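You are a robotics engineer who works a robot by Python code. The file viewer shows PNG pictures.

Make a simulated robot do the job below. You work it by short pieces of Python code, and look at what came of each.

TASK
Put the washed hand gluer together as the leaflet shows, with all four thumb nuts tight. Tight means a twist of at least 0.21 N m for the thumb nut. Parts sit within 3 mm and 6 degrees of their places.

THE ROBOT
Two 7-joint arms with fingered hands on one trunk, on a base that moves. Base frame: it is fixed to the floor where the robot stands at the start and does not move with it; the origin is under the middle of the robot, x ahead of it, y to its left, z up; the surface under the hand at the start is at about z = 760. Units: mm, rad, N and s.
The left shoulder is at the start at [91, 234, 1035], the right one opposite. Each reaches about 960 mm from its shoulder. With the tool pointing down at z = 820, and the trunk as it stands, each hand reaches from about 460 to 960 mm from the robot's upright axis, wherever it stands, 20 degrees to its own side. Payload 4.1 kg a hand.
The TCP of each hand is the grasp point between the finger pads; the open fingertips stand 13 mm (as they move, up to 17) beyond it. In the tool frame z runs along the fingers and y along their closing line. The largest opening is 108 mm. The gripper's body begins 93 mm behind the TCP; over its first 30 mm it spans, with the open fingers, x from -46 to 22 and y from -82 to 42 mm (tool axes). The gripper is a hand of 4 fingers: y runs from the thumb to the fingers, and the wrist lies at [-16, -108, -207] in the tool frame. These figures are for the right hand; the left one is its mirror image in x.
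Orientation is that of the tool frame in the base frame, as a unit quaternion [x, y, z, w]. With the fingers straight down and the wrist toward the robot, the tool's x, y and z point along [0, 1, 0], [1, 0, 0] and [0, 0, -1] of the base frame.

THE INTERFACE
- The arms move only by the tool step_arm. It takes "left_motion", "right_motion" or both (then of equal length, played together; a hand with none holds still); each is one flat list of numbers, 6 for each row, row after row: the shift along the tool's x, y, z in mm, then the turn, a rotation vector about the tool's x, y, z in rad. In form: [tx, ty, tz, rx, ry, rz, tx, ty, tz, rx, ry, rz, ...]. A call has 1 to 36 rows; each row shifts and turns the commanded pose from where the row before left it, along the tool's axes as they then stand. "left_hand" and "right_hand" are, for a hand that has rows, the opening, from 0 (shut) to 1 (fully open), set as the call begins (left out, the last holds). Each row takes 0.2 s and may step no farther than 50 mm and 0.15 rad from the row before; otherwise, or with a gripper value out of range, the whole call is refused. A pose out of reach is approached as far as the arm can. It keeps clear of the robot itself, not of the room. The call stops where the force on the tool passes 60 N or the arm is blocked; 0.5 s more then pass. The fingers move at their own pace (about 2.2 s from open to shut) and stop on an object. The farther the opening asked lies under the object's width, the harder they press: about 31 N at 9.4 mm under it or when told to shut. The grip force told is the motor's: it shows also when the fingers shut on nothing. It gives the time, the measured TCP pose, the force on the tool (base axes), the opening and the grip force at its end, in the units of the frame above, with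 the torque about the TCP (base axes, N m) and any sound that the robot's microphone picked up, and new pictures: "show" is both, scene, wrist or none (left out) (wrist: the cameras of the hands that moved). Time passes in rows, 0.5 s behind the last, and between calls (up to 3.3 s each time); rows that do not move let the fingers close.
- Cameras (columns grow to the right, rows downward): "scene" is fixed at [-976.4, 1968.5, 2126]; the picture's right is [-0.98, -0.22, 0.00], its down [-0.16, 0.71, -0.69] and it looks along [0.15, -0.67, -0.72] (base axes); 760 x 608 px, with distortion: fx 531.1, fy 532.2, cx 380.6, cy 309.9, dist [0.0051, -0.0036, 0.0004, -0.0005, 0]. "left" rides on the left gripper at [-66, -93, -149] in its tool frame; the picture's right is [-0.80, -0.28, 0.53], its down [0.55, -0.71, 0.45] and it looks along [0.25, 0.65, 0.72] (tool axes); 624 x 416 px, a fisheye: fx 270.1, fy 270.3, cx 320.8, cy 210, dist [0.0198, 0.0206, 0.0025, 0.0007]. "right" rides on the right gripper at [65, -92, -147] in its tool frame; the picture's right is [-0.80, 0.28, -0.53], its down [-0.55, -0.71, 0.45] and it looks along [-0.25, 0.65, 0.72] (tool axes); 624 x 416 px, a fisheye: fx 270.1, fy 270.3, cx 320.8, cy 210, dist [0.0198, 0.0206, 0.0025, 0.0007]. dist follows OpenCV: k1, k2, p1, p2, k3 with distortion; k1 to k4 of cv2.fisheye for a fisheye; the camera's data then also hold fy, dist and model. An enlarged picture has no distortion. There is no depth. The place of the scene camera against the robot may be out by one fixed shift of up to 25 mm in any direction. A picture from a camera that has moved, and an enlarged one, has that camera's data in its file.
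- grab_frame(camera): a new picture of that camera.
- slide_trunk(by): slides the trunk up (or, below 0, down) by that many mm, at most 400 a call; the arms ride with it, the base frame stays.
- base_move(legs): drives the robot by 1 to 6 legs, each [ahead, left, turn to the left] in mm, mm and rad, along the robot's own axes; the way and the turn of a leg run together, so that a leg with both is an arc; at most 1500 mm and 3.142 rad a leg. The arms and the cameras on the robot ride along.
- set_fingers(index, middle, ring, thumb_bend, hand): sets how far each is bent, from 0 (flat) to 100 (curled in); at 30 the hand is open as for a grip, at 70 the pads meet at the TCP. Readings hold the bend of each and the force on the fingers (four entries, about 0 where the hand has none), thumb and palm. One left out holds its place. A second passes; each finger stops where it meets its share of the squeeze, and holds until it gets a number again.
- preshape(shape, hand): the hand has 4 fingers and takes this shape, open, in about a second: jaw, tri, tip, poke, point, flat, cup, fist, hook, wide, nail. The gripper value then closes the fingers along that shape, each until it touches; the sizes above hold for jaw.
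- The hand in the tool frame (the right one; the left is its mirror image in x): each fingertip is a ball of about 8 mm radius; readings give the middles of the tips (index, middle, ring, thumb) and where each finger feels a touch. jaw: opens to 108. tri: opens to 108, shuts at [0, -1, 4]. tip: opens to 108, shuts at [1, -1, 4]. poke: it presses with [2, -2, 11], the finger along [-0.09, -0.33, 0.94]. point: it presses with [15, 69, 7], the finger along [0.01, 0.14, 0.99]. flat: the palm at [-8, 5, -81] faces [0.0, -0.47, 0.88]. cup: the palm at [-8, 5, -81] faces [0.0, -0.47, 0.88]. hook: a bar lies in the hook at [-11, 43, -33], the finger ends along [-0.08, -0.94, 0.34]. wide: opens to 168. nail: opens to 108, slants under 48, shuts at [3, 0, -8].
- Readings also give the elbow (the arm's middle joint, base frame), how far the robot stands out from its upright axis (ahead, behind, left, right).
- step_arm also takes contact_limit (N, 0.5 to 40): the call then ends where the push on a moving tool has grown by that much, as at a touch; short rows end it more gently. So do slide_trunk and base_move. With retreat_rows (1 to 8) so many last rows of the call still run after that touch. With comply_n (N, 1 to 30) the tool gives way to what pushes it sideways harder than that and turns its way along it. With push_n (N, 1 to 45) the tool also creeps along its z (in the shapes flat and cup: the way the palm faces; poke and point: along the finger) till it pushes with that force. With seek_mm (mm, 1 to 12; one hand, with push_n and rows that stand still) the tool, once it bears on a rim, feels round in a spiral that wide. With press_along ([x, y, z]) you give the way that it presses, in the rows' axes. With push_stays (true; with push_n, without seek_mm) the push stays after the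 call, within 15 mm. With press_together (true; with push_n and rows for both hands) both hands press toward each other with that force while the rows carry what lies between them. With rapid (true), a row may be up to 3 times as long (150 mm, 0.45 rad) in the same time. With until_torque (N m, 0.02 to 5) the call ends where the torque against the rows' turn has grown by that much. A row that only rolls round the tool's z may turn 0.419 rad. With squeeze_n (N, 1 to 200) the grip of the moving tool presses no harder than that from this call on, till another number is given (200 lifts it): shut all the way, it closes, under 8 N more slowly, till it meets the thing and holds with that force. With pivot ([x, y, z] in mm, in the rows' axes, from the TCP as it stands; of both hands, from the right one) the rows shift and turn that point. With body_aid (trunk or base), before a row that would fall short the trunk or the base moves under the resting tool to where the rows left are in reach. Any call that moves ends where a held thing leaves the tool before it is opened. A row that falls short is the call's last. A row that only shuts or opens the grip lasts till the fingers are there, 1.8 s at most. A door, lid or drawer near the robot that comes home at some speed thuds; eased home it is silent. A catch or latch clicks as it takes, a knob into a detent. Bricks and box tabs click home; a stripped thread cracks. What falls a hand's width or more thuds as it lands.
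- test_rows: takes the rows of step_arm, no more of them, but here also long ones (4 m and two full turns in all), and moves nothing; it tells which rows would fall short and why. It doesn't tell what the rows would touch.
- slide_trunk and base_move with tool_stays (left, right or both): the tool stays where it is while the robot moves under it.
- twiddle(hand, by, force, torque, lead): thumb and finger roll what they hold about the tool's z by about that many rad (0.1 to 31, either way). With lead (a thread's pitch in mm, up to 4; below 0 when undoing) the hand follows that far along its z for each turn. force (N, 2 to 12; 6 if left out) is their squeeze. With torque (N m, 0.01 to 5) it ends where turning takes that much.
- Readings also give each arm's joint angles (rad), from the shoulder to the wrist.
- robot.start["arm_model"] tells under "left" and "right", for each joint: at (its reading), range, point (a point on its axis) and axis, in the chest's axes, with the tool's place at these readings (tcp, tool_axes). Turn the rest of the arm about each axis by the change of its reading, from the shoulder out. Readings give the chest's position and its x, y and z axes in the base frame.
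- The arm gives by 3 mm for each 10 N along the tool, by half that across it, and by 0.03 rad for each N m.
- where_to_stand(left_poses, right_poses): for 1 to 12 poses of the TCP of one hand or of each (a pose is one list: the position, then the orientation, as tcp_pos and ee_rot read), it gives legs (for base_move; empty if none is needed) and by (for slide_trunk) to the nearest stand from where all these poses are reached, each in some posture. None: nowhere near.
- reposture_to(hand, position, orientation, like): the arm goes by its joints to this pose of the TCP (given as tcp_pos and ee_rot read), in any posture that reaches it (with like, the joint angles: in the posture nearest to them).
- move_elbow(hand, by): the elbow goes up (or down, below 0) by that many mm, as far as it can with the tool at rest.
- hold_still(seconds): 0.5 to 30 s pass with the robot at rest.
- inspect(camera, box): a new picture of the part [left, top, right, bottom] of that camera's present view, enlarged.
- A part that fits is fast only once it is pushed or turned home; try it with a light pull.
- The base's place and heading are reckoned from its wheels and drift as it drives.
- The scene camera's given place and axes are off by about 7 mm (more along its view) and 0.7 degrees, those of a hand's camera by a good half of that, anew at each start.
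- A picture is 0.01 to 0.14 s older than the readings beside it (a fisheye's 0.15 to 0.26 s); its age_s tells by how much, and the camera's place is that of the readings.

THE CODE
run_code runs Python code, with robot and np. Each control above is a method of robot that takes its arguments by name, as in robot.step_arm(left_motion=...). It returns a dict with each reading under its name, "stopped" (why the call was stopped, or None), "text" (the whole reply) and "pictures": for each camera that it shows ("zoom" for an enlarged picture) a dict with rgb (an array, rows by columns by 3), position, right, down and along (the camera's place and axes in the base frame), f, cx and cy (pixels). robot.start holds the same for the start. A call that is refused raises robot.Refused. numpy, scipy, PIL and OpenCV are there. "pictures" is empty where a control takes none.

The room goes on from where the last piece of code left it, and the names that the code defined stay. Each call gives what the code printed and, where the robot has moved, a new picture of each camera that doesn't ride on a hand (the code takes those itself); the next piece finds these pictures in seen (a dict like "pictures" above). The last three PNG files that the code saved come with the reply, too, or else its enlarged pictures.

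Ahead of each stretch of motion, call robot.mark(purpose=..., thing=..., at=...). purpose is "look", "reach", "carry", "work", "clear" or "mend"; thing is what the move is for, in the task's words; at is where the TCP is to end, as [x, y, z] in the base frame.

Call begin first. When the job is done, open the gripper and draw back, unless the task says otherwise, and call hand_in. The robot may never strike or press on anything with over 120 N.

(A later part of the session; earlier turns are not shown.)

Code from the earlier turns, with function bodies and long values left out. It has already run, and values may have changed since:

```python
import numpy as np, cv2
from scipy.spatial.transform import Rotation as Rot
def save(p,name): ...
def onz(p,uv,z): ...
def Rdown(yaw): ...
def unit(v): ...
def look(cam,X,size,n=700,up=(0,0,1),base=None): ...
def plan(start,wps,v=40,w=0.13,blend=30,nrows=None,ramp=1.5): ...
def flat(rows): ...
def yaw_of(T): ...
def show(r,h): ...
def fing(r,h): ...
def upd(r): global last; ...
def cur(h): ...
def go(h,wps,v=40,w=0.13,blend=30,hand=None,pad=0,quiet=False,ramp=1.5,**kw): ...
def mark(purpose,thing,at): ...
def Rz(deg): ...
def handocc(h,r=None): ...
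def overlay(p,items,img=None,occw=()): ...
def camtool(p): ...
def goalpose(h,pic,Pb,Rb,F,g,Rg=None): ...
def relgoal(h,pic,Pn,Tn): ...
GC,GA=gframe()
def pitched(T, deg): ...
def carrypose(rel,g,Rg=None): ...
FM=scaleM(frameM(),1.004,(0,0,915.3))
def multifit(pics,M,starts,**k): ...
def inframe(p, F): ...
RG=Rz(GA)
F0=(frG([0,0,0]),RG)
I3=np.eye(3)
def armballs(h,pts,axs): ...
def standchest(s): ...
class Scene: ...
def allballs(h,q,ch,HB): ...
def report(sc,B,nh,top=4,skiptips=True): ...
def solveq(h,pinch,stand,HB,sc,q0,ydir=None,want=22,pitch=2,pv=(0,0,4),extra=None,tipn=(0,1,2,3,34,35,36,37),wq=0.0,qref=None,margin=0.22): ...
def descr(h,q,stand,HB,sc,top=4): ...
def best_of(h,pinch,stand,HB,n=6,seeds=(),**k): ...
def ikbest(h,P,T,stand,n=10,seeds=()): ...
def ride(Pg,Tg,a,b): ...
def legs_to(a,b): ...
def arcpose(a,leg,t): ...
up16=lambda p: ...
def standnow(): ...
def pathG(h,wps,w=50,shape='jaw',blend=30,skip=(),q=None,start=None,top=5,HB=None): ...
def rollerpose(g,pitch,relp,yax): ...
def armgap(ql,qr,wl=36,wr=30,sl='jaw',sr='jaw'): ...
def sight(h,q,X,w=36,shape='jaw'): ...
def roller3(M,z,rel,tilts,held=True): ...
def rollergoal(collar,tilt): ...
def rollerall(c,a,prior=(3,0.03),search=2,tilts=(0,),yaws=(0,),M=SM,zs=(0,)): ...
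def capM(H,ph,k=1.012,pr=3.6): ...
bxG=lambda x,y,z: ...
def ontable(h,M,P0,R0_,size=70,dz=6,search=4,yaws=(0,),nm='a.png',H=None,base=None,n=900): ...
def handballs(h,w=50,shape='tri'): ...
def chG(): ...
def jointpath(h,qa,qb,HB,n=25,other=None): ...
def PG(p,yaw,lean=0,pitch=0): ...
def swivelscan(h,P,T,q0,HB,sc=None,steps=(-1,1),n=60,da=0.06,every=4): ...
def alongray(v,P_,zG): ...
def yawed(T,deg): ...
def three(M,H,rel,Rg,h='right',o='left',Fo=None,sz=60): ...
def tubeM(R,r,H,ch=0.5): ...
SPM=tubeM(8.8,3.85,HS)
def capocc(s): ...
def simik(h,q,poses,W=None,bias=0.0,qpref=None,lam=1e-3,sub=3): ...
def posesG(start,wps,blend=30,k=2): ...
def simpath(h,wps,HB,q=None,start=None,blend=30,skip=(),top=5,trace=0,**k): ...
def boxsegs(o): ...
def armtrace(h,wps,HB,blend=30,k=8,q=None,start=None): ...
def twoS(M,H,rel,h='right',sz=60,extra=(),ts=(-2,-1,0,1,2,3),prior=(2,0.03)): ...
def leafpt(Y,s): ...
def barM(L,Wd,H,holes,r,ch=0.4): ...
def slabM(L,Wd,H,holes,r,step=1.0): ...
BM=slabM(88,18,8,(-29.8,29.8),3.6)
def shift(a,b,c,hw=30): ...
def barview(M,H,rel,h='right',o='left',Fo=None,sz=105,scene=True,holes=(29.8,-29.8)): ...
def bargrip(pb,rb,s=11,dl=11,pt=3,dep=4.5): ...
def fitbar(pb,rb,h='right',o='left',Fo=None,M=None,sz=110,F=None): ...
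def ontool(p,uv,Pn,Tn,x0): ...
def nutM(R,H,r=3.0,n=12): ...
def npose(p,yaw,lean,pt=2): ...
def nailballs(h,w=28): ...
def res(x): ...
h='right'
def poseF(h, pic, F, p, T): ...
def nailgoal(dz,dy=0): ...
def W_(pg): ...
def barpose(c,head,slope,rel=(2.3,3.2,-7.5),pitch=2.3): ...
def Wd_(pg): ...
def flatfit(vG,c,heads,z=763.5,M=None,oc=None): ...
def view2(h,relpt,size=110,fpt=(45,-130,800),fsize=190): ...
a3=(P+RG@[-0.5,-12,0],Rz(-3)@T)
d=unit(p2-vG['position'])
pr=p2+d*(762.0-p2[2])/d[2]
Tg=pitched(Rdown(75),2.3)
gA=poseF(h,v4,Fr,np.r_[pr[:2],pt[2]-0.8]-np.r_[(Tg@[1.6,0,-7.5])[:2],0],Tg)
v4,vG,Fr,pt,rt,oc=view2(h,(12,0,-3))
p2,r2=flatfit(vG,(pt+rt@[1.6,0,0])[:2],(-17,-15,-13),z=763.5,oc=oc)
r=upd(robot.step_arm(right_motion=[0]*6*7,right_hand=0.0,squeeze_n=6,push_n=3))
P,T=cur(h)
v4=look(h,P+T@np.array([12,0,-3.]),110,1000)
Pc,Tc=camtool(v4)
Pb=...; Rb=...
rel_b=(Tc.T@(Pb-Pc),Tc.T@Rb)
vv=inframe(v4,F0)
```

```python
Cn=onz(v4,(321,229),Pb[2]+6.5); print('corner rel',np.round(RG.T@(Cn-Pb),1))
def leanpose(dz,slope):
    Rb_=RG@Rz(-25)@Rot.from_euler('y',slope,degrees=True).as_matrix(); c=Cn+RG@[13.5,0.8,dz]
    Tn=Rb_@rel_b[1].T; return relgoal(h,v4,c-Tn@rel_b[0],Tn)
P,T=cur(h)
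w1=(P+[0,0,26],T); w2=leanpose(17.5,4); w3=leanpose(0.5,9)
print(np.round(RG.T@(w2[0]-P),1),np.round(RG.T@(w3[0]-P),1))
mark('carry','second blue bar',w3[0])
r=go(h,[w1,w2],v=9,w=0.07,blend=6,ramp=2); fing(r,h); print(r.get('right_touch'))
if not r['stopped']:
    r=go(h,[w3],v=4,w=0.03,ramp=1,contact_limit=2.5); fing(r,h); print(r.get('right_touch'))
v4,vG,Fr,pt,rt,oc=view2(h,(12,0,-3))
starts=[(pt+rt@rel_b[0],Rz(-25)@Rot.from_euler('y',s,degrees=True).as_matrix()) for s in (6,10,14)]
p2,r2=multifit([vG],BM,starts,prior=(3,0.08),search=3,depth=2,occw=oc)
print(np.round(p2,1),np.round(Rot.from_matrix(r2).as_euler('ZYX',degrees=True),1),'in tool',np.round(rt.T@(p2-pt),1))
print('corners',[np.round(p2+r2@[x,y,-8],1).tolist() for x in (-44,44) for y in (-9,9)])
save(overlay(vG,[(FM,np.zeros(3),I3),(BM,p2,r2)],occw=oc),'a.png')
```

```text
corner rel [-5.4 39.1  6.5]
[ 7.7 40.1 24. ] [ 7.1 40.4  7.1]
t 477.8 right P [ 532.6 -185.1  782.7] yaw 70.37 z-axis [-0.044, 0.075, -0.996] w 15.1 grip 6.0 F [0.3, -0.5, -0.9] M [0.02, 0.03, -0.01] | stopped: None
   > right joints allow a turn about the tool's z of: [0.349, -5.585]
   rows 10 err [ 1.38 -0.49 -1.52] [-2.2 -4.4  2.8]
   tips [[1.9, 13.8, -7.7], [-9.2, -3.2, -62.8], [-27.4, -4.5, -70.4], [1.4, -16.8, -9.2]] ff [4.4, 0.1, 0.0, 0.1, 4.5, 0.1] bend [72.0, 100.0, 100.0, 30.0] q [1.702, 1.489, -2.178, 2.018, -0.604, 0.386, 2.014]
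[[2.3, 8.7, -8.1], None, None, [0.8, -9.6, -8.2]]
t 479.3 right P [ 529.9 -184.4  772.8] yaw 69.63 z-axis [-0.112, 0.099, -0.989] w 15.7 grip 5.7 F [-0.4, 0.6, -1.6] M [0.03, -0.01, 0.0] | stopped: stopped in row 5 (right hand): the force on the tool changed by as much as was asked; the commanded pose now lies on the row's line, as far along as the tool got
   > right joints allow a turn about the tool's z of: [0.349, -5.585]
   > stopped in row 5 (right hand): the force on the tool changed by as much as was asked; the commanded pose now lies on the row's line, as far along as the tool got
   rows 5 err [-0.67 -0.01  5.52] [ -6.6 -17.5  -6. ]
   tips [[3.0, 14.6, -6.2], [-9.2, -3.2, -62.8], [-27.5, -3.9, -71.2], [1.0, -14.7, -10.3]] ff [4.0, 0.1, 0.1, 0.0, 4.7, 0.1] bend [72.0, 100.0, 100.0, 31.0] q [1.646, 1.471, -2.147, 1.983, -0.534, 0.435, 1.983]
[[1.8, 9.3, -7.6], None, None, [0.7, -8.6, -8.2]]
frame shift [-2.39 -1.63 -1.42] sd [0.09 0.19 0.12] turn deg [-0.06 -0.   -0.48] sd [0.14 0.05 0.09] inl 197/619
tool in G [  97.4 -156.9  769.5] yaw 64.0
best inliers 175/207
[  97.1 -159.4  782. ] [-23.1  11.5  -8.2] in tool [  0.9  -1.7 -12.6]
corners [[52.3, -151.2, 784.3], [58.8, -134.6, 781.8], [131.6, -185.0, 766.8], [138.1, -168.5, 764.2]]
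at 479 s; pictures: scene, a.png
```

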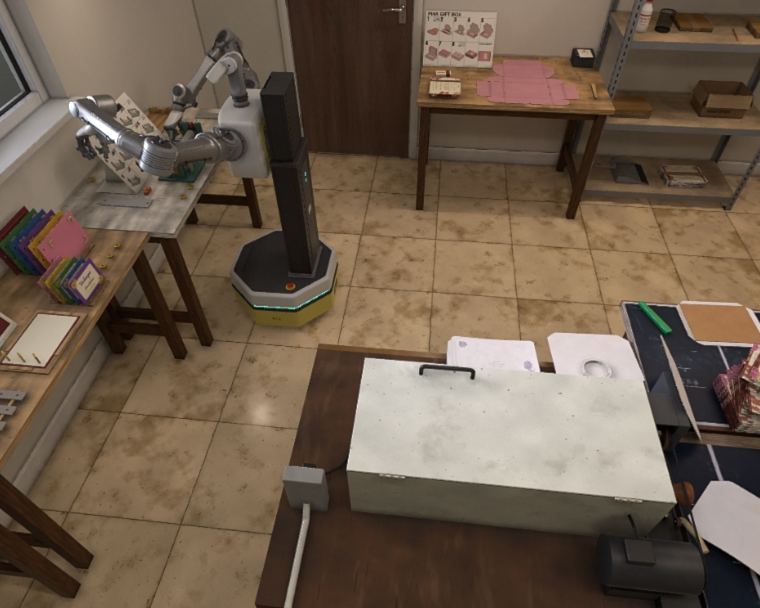

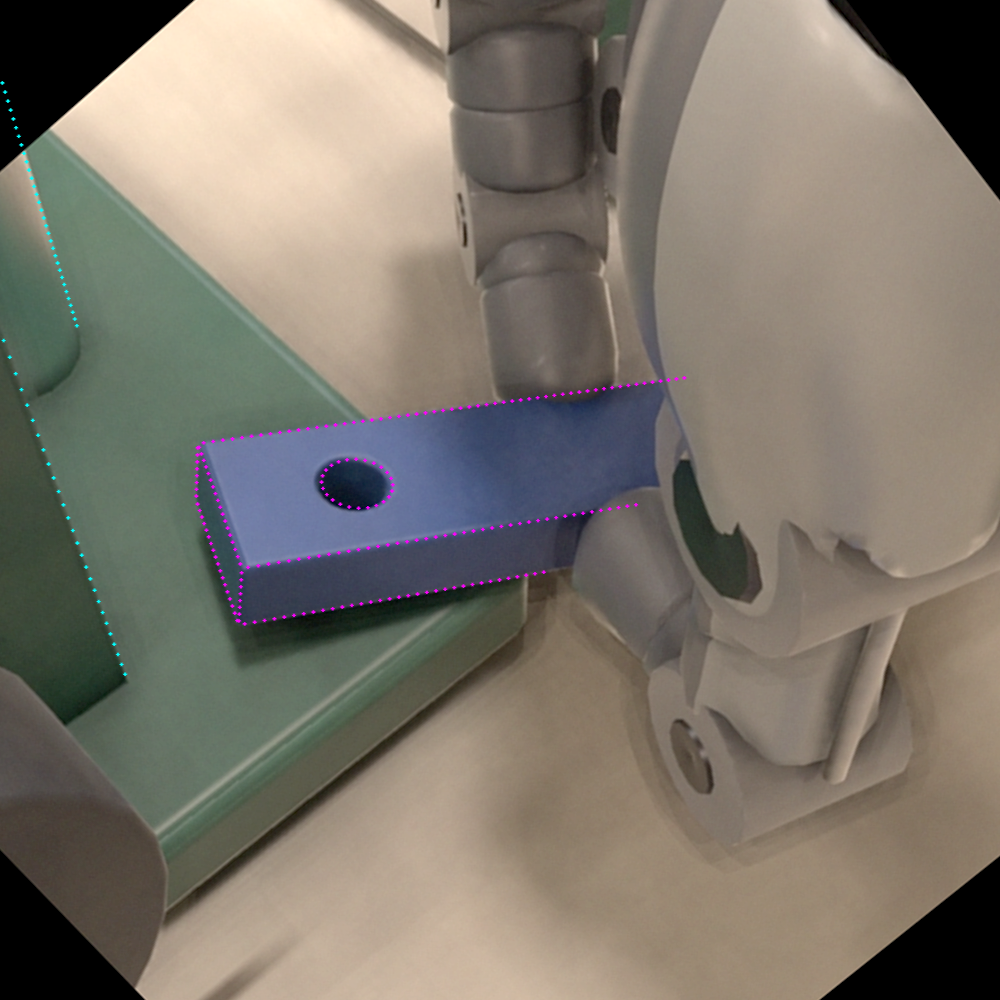

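```python
P,T=cur(h); c=P+T@np.array([1.5,0,-8.])
T2=T@Rot.from_euler('y',0,degrees=True).as_matrix()
ax=RG@Rz(-25)@[0,1,0]; D=Rot.from_rotvec(ax*np.radians(2.5)).as_matrix()
w4=(c+[0,0,-3]-D@T@np.array([1.5,0,-8.]),D@T)
r=go(h,[w4],v=1.5,w=0.02,ramp=1); fing(r,h)
w5=(w4[0]+w4[1]@[0,0,3.5],w4[1])
rows=np.vstack([np.zeros((2,6)),plan(cur(h),[w5],v=2,ramp=1),np.zeros((1,6))])
mark('reach','second blue bar',w5[0])
r=upd(robot.step_arm(right_motion=flat(rows),right_hand=0.235)); show(r,h); fing(r,h)
v4,vG,Fr,pt,rt,oc=view2(h,(12,0,-8))
starts=[(pt+rt@[1,0,-11.5],Rz(-24)@Rot.from_euler('yx',[s,b],degrees=True).as_matrix()) for s in (12,15) for b in (-6,0)]
p2,r2=multifit([vG],BM,starts,prior=(2,0.08),search=3,depth=2,occw=oc)
print(np.round(p2,1),np.round(Rot.from_matrix(r2).as_euler('ZYX',degrees=True),1),'in tool',np.round(rt.T@(p2-pt),1))
print('corners',[np.round(p2+r2@[x,y,-8],1).tolist() for x in (-44,44) for y in (-9,9)])
save(overlay(vG,[(FM,np.zeros(3),I3),(BM,p2,r2)],occw=oc),'a.png')
```

```text
t 480.4 right P [ 530.2 -183.2  771.2] yaw 69.62 z-axis [-0.165, 0.118, -0.979] w 14.8 grip 6.1 F [0.1, -0.2, 1.9] M [-0.02, 0.05, -0.02] | stopped: None
   > right joints allow a turn about the tool's z of: [0.524, -5.585]
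   rows 4 err [0.64 1.08 1.41] [ 5.9 12.1  2.8]
   tips [[2.3, 13.8, -7.4], [-9.2, -3.2, -62.8], [-27.5, -3.9, -71.2], [1.7, -16.0, -10.1]] ff [5.0, 0.1, 0.1, 0.0, 5.6, 0.1] bend [72.0, 100.0, 100.0, 30.0] q [1.613, 1.459, -2.121, 1.953, -0.48, 0.482, 1.96]
t 482.8 right P [ 528.8 -184.2  765.7] yaw 69.68 z-axis [-0.152, 0.11, -0.982] w 24.0 grip 0.0 F [0.0, 0.8, 0.6] M [-0.01, 0.01, -0.04] | stopped: None
   > right joints allow a turn about the tool's z of: [0.349, -5.585]
   tips [[0.7, 21.0, -6.6], [-9.0, -4.4, -50.6], [-26.9, -6.7, -59.7], [-0.4, -20.9, -8.9]] ff [0.1, 0.0, 0.0, 0.0, 0.1, 0.1] bend [68.0, 93.0, 95.0, 29.0] q [1.606, 1.461, -2.126, 1.965, -0.494, 0.461, 1.958]
frame shift [-1.99 -3.53 -2.86] sd [0.11 0.29 0.25] turn deg [-0.2   0.03 -0.15] sd [0.09 0.06 0.05] inl 155/651
tool in G [  95.2 -155.5  763.8] yaw 63.5
best inliers 168/229
[  98.5 -155.7  778.7] [-24.1  15.5  -7.8] in tool [ -0.3   2.1 -15.1]
corners [[54.1, -146.8, 784.0], [60.8, -130.3, 781.6], [131.5, -181.4, 760.5], [138.2, -164.8, 758.1]]
at 483 s; pictures: scene, a.png
```

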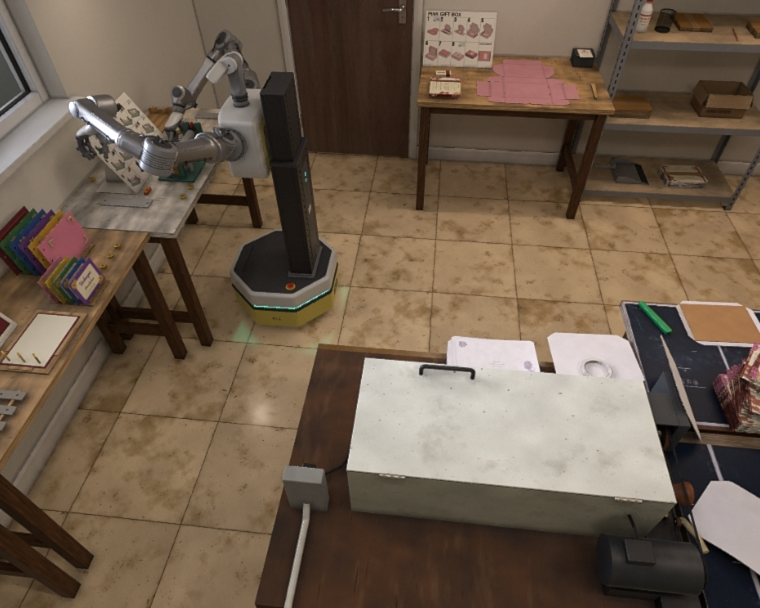

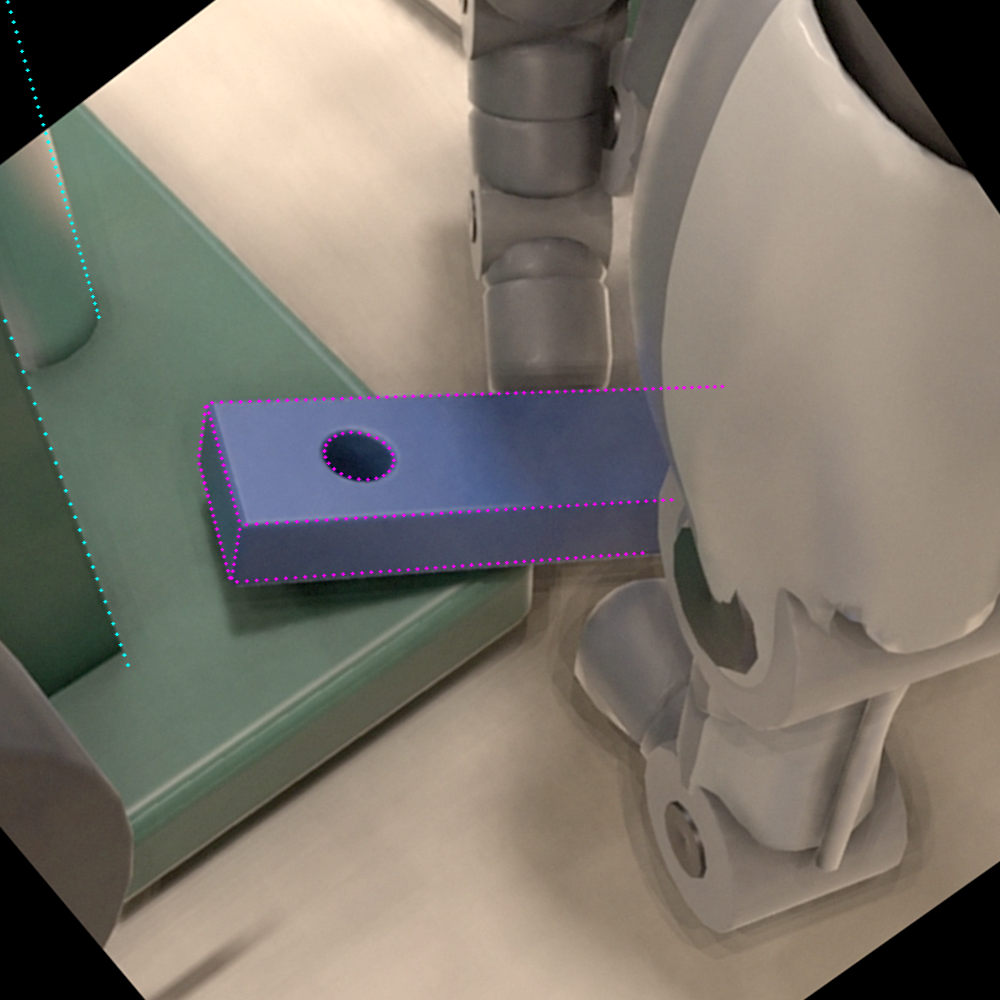

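```python
r=upd(robot.step_arm(right_motion=[-0.6,0.4,-0.4,0,0,0]*2+[0]*6*4,right_hand=0.0,squeeze_n=10)); show(r,h); fing(r,h); print(r.get('right_touch'))
v4,vG,Fr,pt,rt,oc=view2(h,(12,0,-8))
starts=[(pt+rt@[1.3,0,-12],Rz(-25)@Rot.from_euler('yx',[s,b],degrees=True).as_matrix()) for s in (12,15) for b in (-7,-2,3)]
p2,r2=multifit([vG],BM,starts,prior=(2,0.08),search=3,depth=2,occw=oc)
print(np.round(p2,1),np.round(Rot.from_matrix(r2).as_euler('ZYX',degrees=True),1),'in tool',np.round(rt.T@(p2-pt),1))
rel_b=(rt.T@(p2-pt),rt.T@r2); print(np.round(rel_b[1],3))
save(overlay(vG,[(FM,np.zeros(3),I3),(BM,p2,r2)],occw=oc),'a.png')
```

```text
t 485.1 right P [ 529.1 -186.9  764.6] yaw 69.68 z-axis [-0.152, 0.11, -0.982] w 12.1 grip 9.7 F [-1.2, 0.4, -0.2] M [0.02, 0.03, 0.02] | stopped: None
   > right joints allow a turn about the tool's z of: [0.349, -5.585]
   tips [[2.2, 14.0, -7.1], [-8.6, -3.0, -63.0], [-26.7, -4.7, -70.8], [1.1, -15.6, -9.2]] ff [10.1, 0.1, 0.1, 0.0, 9.8, 0.1] bend [72.0, 100.0, 100.0, 29.0] q [1.606, 1.457, -2.124, 1.958, -0.49, 0.464, 1.957]
[[1.5, 9.1, -7.8], None, None, [1.5, -8.7, -9.9]]
frame shift [-1.77 -2.62 -3.16] sd [0.1  0.29 0.28] turn deg [-0.16  0.   -0.09] sd [0.11 0.06 0.04] inl 145/590
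tool in G [  96.4 -156.5  764. ] yaw 63.4
best inliers 166/238
[  99.7 -156.2  778.7] [-24.6  16.3  -8.4] in tool [ -0.1   2.6 -14.8]
[[-0.99  0.04 -0.1 ]
 [ 0.02  0.98  0.21]
 [ 0.1   0.2  -0.97]]
at 485 s; pictures: scene, a.png
```

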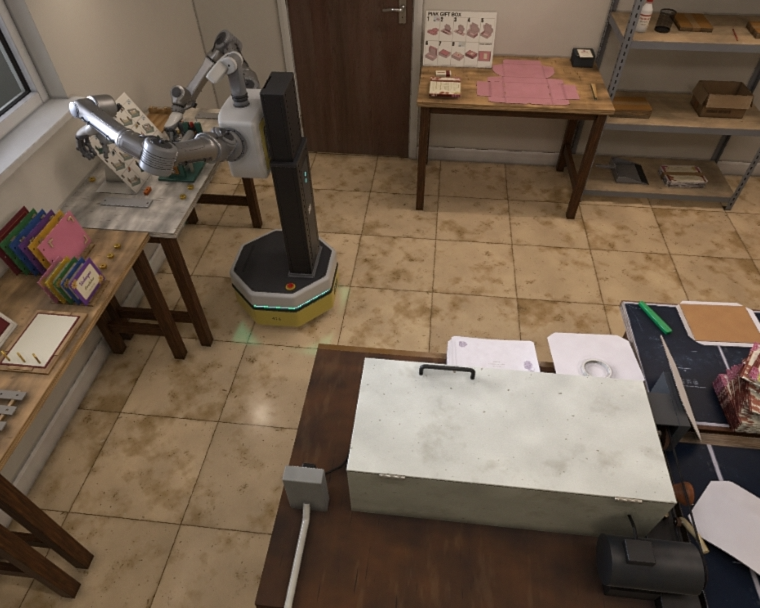

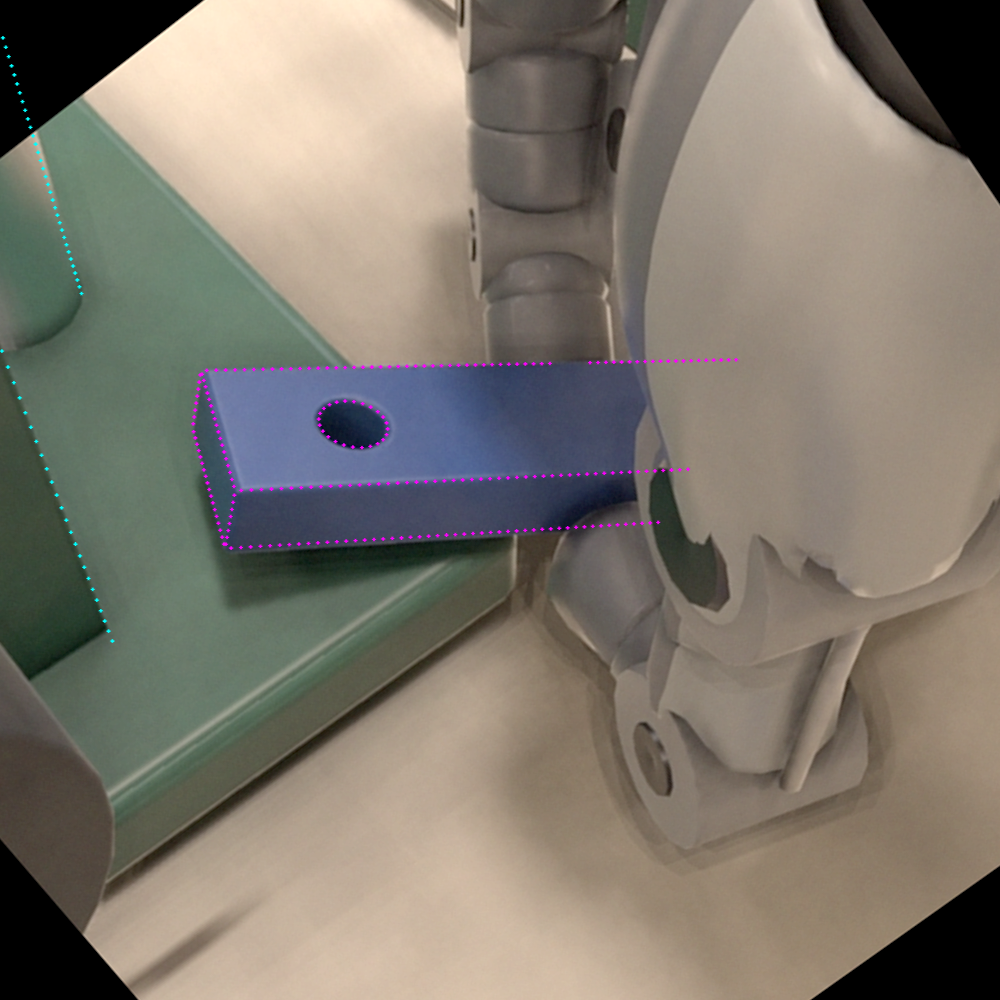

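```python
print(SPM['occ'], np.linalg.norm(BM['e'][-1,:2]-[29.8,0]) if BM['e'][-1,0]>0 else np.linalg.norm(BM['e'][-1,:2]+[29.8,0]))
rel_b=(np.array([0.6,1.5,-13.8]),rel_b[1])
dW=np.array([-1.8,-2.0,-1.0])
def cp(g,Rg=None):
    P_,T_=carrypose(rel_b,g,Rg); return P_+dW,T_
Rlean=lambda hd,s,b: Rz(hd)@Rot.from_euler('y',s,degrees=True).as_matrix()@Rot.from_euler('x',b,degrees=True).as_matrix()
P,T=cur(h)
wps=[(P+[0,0,22],T),cp([96,-158,925],Rlean(-12,3,-2)),cp([45,-140,940],Rlean(-3,0,0)),cp([0,-134.8,935])]
q=simpath(h,wps,nailballs(h,14),blend=[12,30,30],skip=('bar1',),top=6)
# the bar's own clearance
ps=posesG(cur(h),wps,[12,30,30]); sc_=Scene(('bar1','table','base')); m=[]
for P_,T_ in ps:
    c=P_+T_@rel_b[0]; R_=T_@rel_b[1]; B=np.array([np.r_[c+R_@[x,y,-4],4] for x in np.linspace(-40,40,11) for y in (-5,5)]); m.append((report(sc_,B,99,1)[0],np.round(c).tolist()))
print(sorted(m)[:2])
mark('carry','second blue bar',cp([0,-134.8,909])[0])
r=go(h,wps,v=22,w=0.08,blend=[12,30,30],ramp=3,pad=1); fing(r,h); print(r.get('right_touch'))
vb,Pb,Rb,Fr=barview(BM,8,rel_b,h)
```

```text
[('c', array([  0. ,   0. , -19.7]), array([ 0. ,  0. , -0.5]), 8.8)] 3.6
clear [(2.8, 'table', 34, [93, -161, 760]), (5.2, 'base', 0, [93, -161, 760]), (11.2, 'leaflet', 25, [93, -161, 760]), (11.4, 'stud+1-1', 0, [35, -140, 923]), (21.7, 'stud-1-1', 34, [0, -135, 920]), (24.5, 'foot', 25, [93, -161, 760])] margin 0.27 err 0.0 [ 1.84  1.78 -1.98  2.25 -0.56  0.72  1.78]
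[((8.3, 'stud+1-1', 1), [75.0, -153.0, 929.0]), ((8.5, 'stud+1-1', 1), [78.0, -154.0, 927.0])]
t 488.8 right P [ 434.5 -169.8  926.3] yaw 94.79 z-axis [0.078, 0.211, -0.974] w 12.0 grip 10.1 F [0.9, 0.8, -1.0] M [-0.02, 0.0, 0.02] | stopped: None
   > right joints allow a turn about the tool's z of: [0.524, -4.014]
   rows 16 err [0.46 1.79 1.46] [-0.9  3.  -4.1]
   tips [[2.8, 13.9, -6.7], [-8.6, -3.0, -63.0], [-26.7, -4.7, -70.8], [1.1, -15.6, -9.2]] ff [9.1, 0.0, 0.1, 0.1, 9.1, 0.1] bend [72.0, 100.0, 100.0, 29.0] q [1.799, 1.78, -1.92, 2.251, -0.574, 0.728, 1.813]
[[2.2, 8.8, -8.2], None, None, [0.7, -8.8, -10.3]]
frame shift [-1.41 -0.06 -1.24] sd [0.05 0.1  0.12] turn deg [ 0.05  0.06 -0.03] sd [0.03 0.03 0.01] inl 535/1214
best inliers 147/221
best inliers 342/545
hand [   1.3  -132.63  937.91] hole feet [[31.06, -132.9, 929.77], [-28.54, -133.16, 930.06]] tilt [0.3 2.9]
all [   1.23 -132.58  937.84] hole feet [[30.97, -132.78, 929.61], [-28.63, -133.19, 930.08]] tilt [0.4 2.9]
at 489 s; pictures: scene, a.png
```

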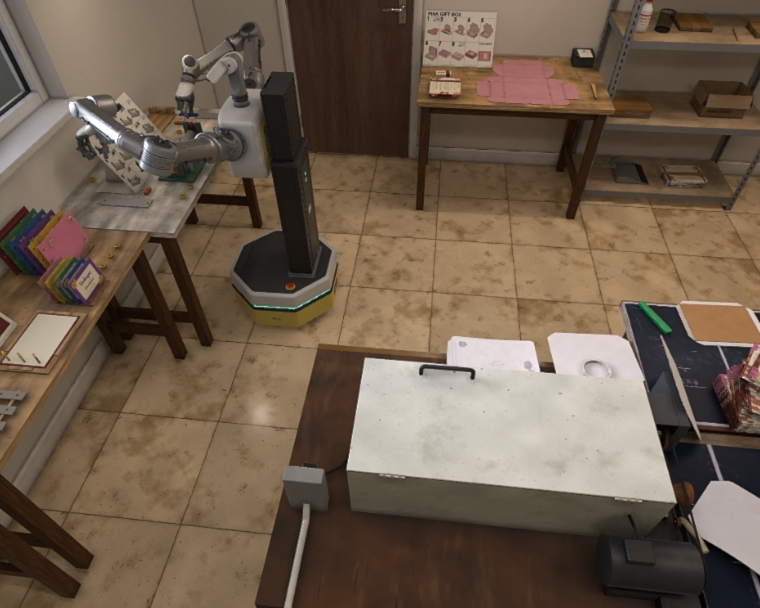

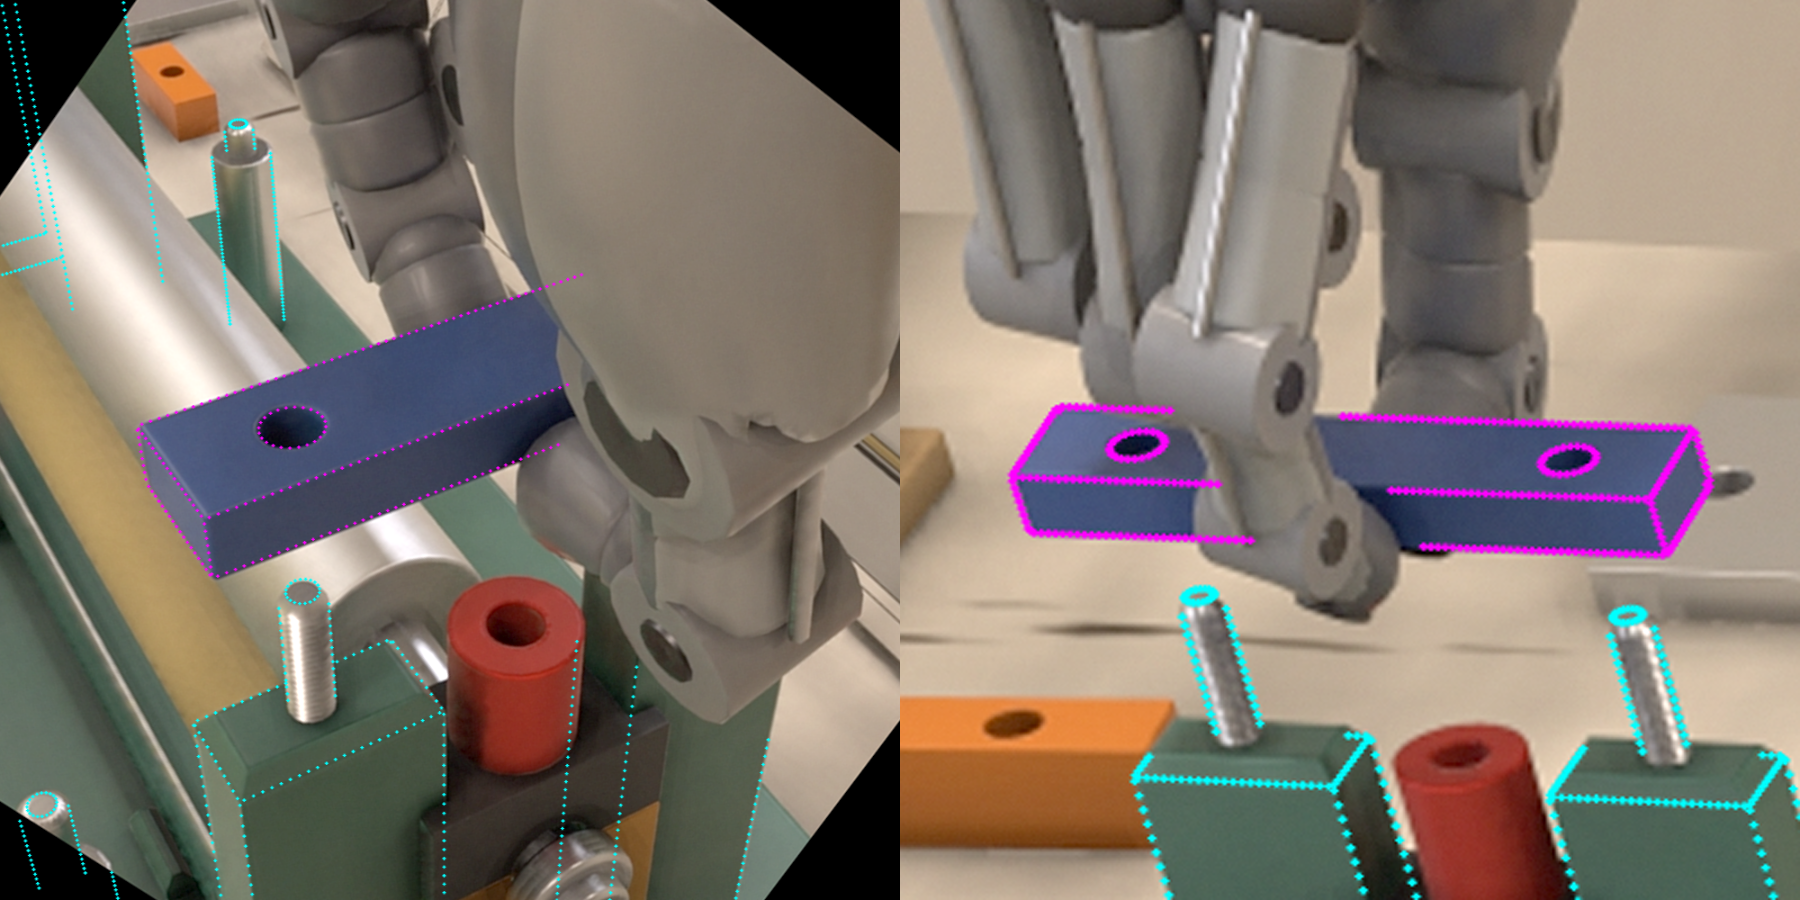

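```python
Pc,Tc=camtool(vb); rel_b=(Tc.T@(Pb-Pc),Tc.T@Rb); print(np.round(rel_b[0],1))
g=goalpose(h,vb,Pb,Rb,Fr,[0,-134.8,925.6])
r=go(h,[g],v=5,w=0.03,ramp=1.5,pad=1)
vb,Pb,Rb,Fr=barview(BM,8,rel_b,h)
```

```text
[  0.1   2.8 -15.4]
t 490.3 right P [ 435.  -170.8  912.3] yaw 94.78 z-axis [0.083, 0.26, -0.962] w 12.7 grip 10.0 F [0.0, -0.7, -1.2] M [-0.01, -0.01, 0.0] | stopped: None
   > right joints allow a turn about the tool's z of: [0.524, -3.84]
   rows 5 err [ 1.46  0.55 -1.82] [-0.9 -2.1  4.8]
frame shift [-2.62 -1.45 -0.59] sd [0.05 0.1  0.13] turn deg [ 0.12  0.03 -0.15] sd [0.03 0.03 0.02] inl 456/1086
best inliers 154/220
best inliers 307/547
hand [   0.96 -135.65  926.31] hole feet [[30.79, -135.59, 918.42], [-28.81, -135.6, 918.2]] tilt [-0.2 -0.4]
all [   0.96 -135.08  925.87] hole feet [[30.77, -134.85, 917.93], [-28.83, -135.11, 917.81]] tilt [-0.1 -0.7]
at 490 s; pictures: scene, a.png
```

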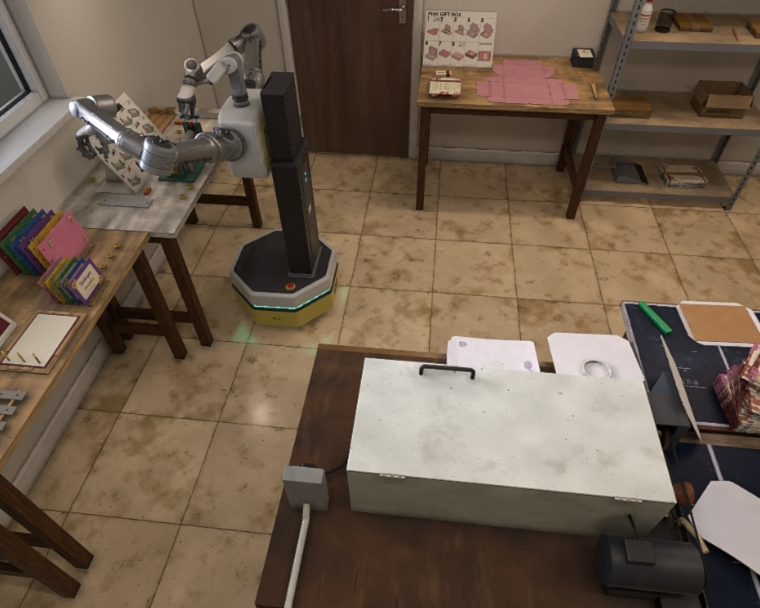

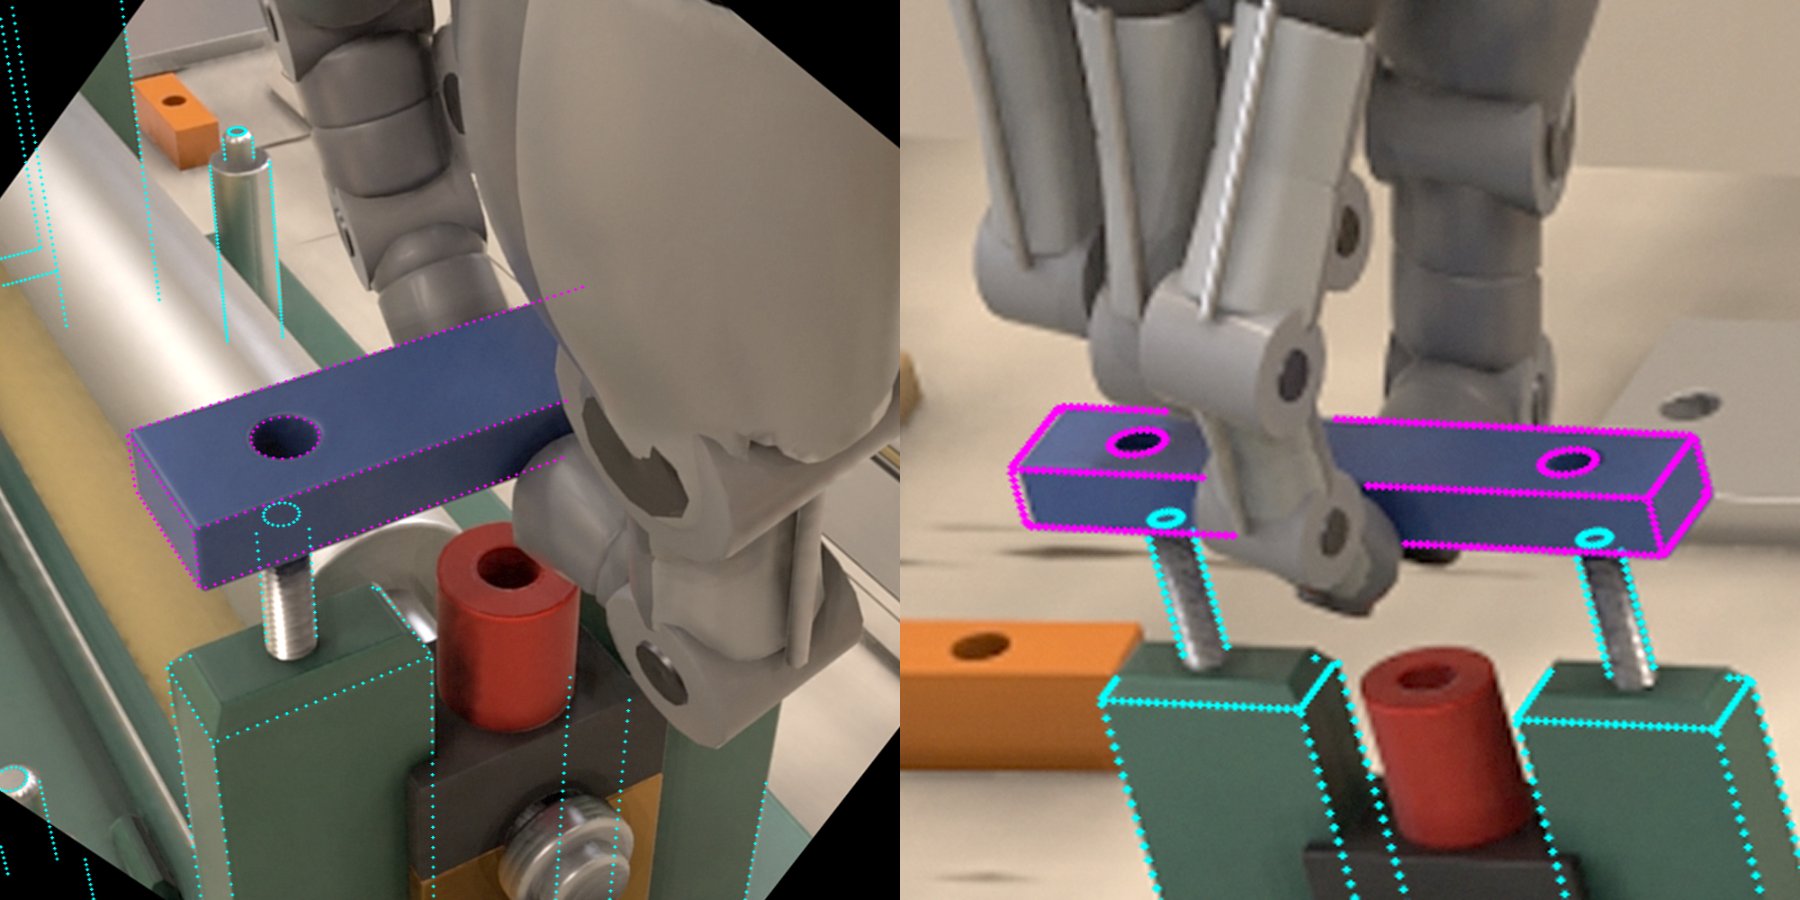

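```python
Pc,Tc=camtool(vb); rel_b=(Tc.T@(Pb-Pc),Tc.T@Rb); print(np.round(rel_b[0],1))
g1=goalpose(h,vb,Pb,Rb,Fr,[0,-134.8,924.5]); g2=goalpose(h,vb,Pb,Rb,Fr,[0,-134.8,908.0])
r=go(h,[g1,g2],v=2.5,w=0.02,blend=0.5,ramp=2,pad=1,contact_limit=3.5); fing(r,h)
vb,Pb,Rb,Fr=barview(BM,8,rel_b,h)
```

```text
[  0.1   2.5 -15.6]
t 492.6 right P [ 432.6 -169.9  900.7] yaw 94.25 z-axis [0.082, 0.25, -0.965] w 10.1 grip 9.5 F [0.3, 4.7, -2.0] M [0.02, 0.01, 0.01] | stopped: stopped in row 9 (right hand): the force on the tool changed by as much as was asked; the commanded pose now lies on the row's line, as far along as the tool got
   > right joints allow a turn about the tool's z of: [0.524, -3.84]
   > stopped in row 9 (right hand): the force on the tool changed by as much as was asked; the commanded pose now lies on the row's line, as far along as the tool got
   rows 11 err [-1.4   0.91  6.29] [ 2.3  2.  -3.9]
   tips [[2.6, 11.9, -8.7], [-8.6, -3.0, -63.0], [-26.7, -4.7, -70.8], [1.8, -9.6, -9.6]] ff [6.9, 0.0, 0.1, 0.0, 5.2, 0.0] bend [73.0, 100.0, 100.0, 31.0] q [1.709, 1.789, -1.939, 2.281, -0.527, 0.646, 1.688]
frame shift [-2.54 -0.19 -1.42] sd [0.05 0.11 0.12] turn deg [ 0.02  0.09 -0.08] sd [0.03 0.04 0.02] inl 432/1057
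best inliers 75/200
best inliers 315/537
hand [   0.23 -133.07  913.67] hole feet [[29.86, -133.72, 905.1], [-29.72, -132.98, 906.25]] tilt [1.1 2. ]
all [  -0.48 -133.93  915.64] hole feet [[29.0, -135.2, 906.63], [-30.55, -135.62, 908.94]] tilt [ 2.1 10.6]
at 493 s; pictures: scene, a.png
```

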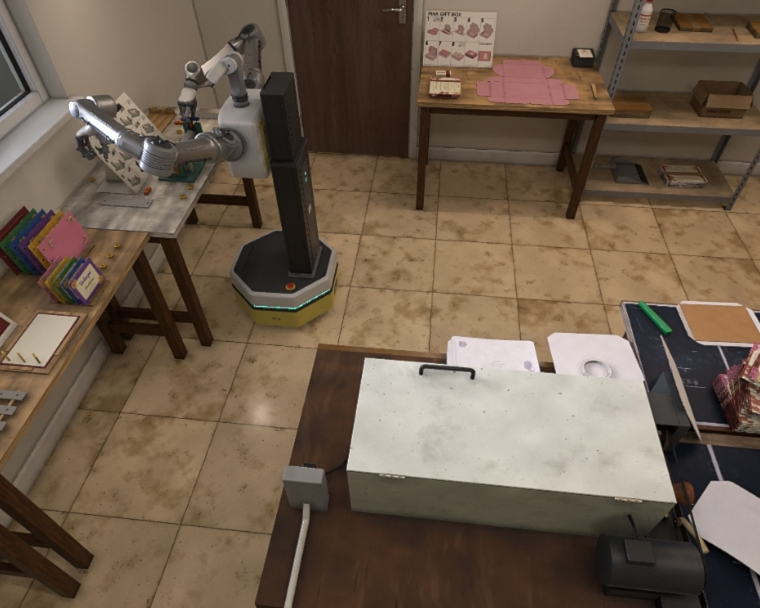

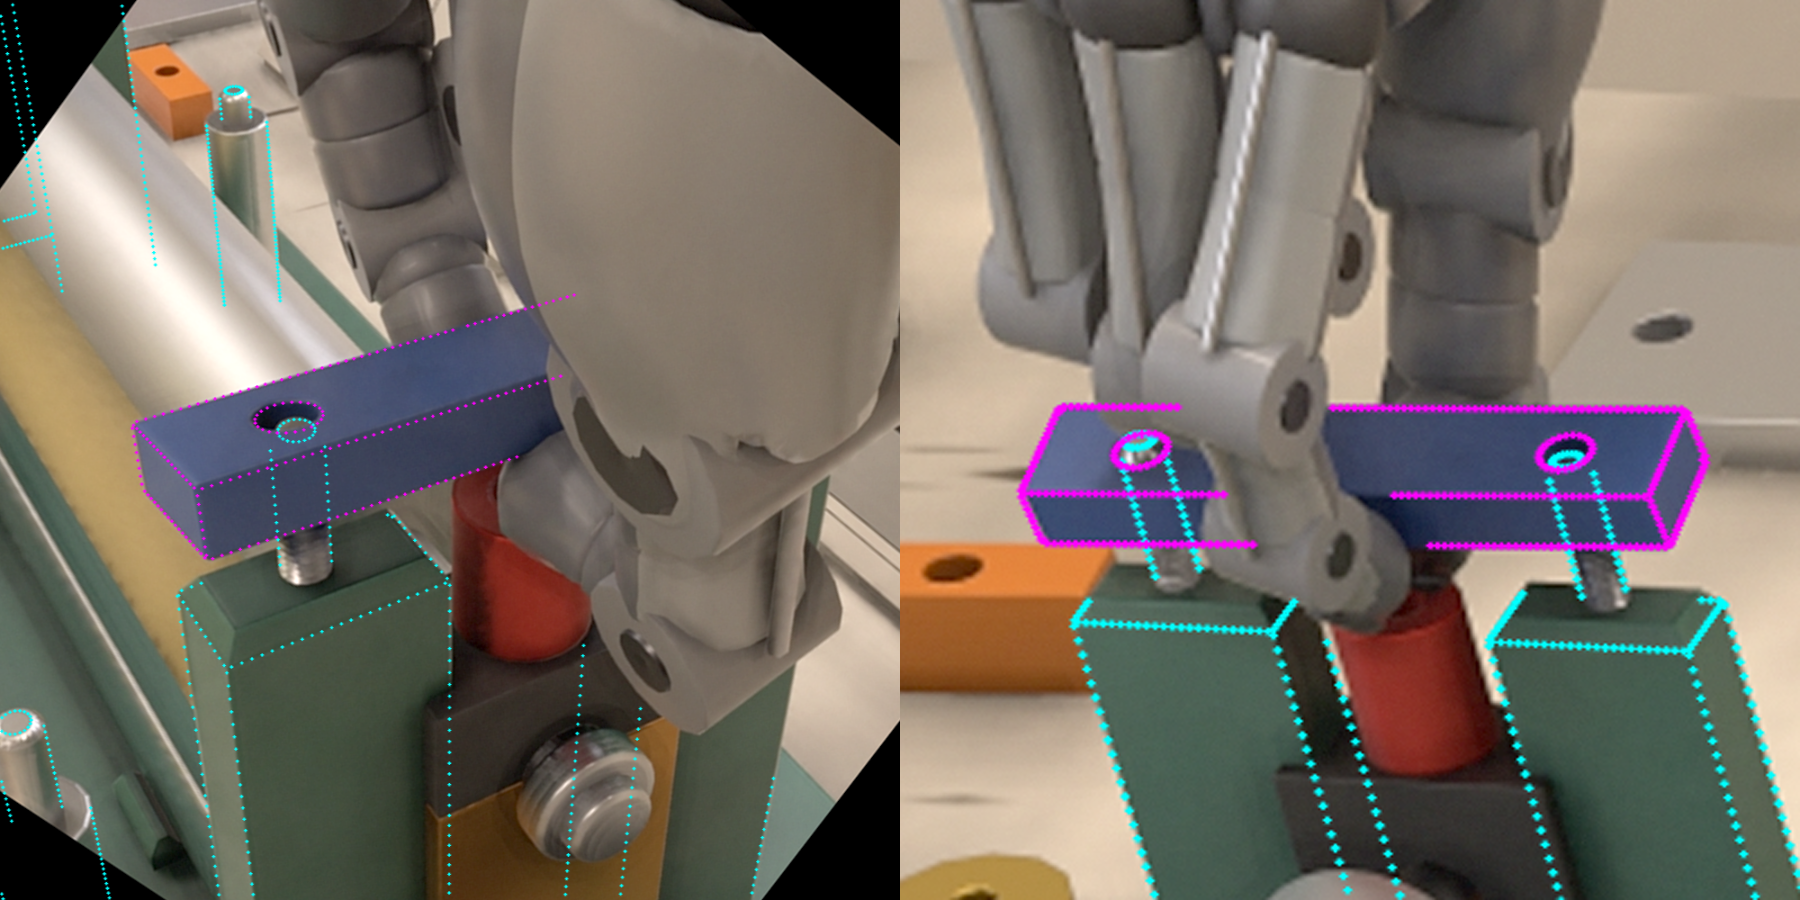

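```python
mark('clear','second blue bar',cur(h)[0])
r=upd(robot.step_arm(right_motion=[0]*6*3,right_hand=0.33)); show(r,h); fing(r,h)
P,T=cur(h); Pc,Tc=camtool(vb)
seat=(Tc.T@(Fr[0]+Fr[1]@[0,-134.8,904]-Pc),Tc.T@Fr[1])
vb,Pb,Rb,Fr=barview(BM,8,seat,h)
```

```text
t 494.4 right P [ 432.6 -170.8  900.8] yaw 94.15 z-axis [0.082, 0.252, -0.964] w 35.2 grip 0.0 F [0.6, -0.1, -0.4] M [-0.01, -0.01, 0.01] | stopped: None
   > right joints allow a turn about the tool's z of: [0.524, -3.84]
   tips [[1.6, 24.8, -7.1], [-8.6, -3.4, -51.3], [-26.8, -8.1, -60.4], [-1.5, -25.8, -9.2]] ff [0.0, 0.0, 0.0, 0.1, 0.0, 0.0] bend [64.0, 93.0, 95.0, 30.0] q [1.709, 1.791, -1.939, 2.281, -0.527, 0.646, 1.686]
frame shift [-2.2  -0.64 -0.38] sd [0.05 0.12 0.13] turn deg [-0.01  0.05 -0.09] sd [0.03 0.04 0.02] inl 421/1002
best inliers 141/213
best inliers 304/546
hand [  -0.25 -135.71  904.01] hole feet [[29.52, -135.92, 895.92], [-30.08, -135.79, 896.11]] tilt [0.2 1.1]
all [  -0.32 -135.27  903.61] hole feet [[29.48, -135.55, 895.59], [-30.12, -135.2, 895.63]] tilt [0.  0.8]
at 494 s; pictures: scene, a.png
```

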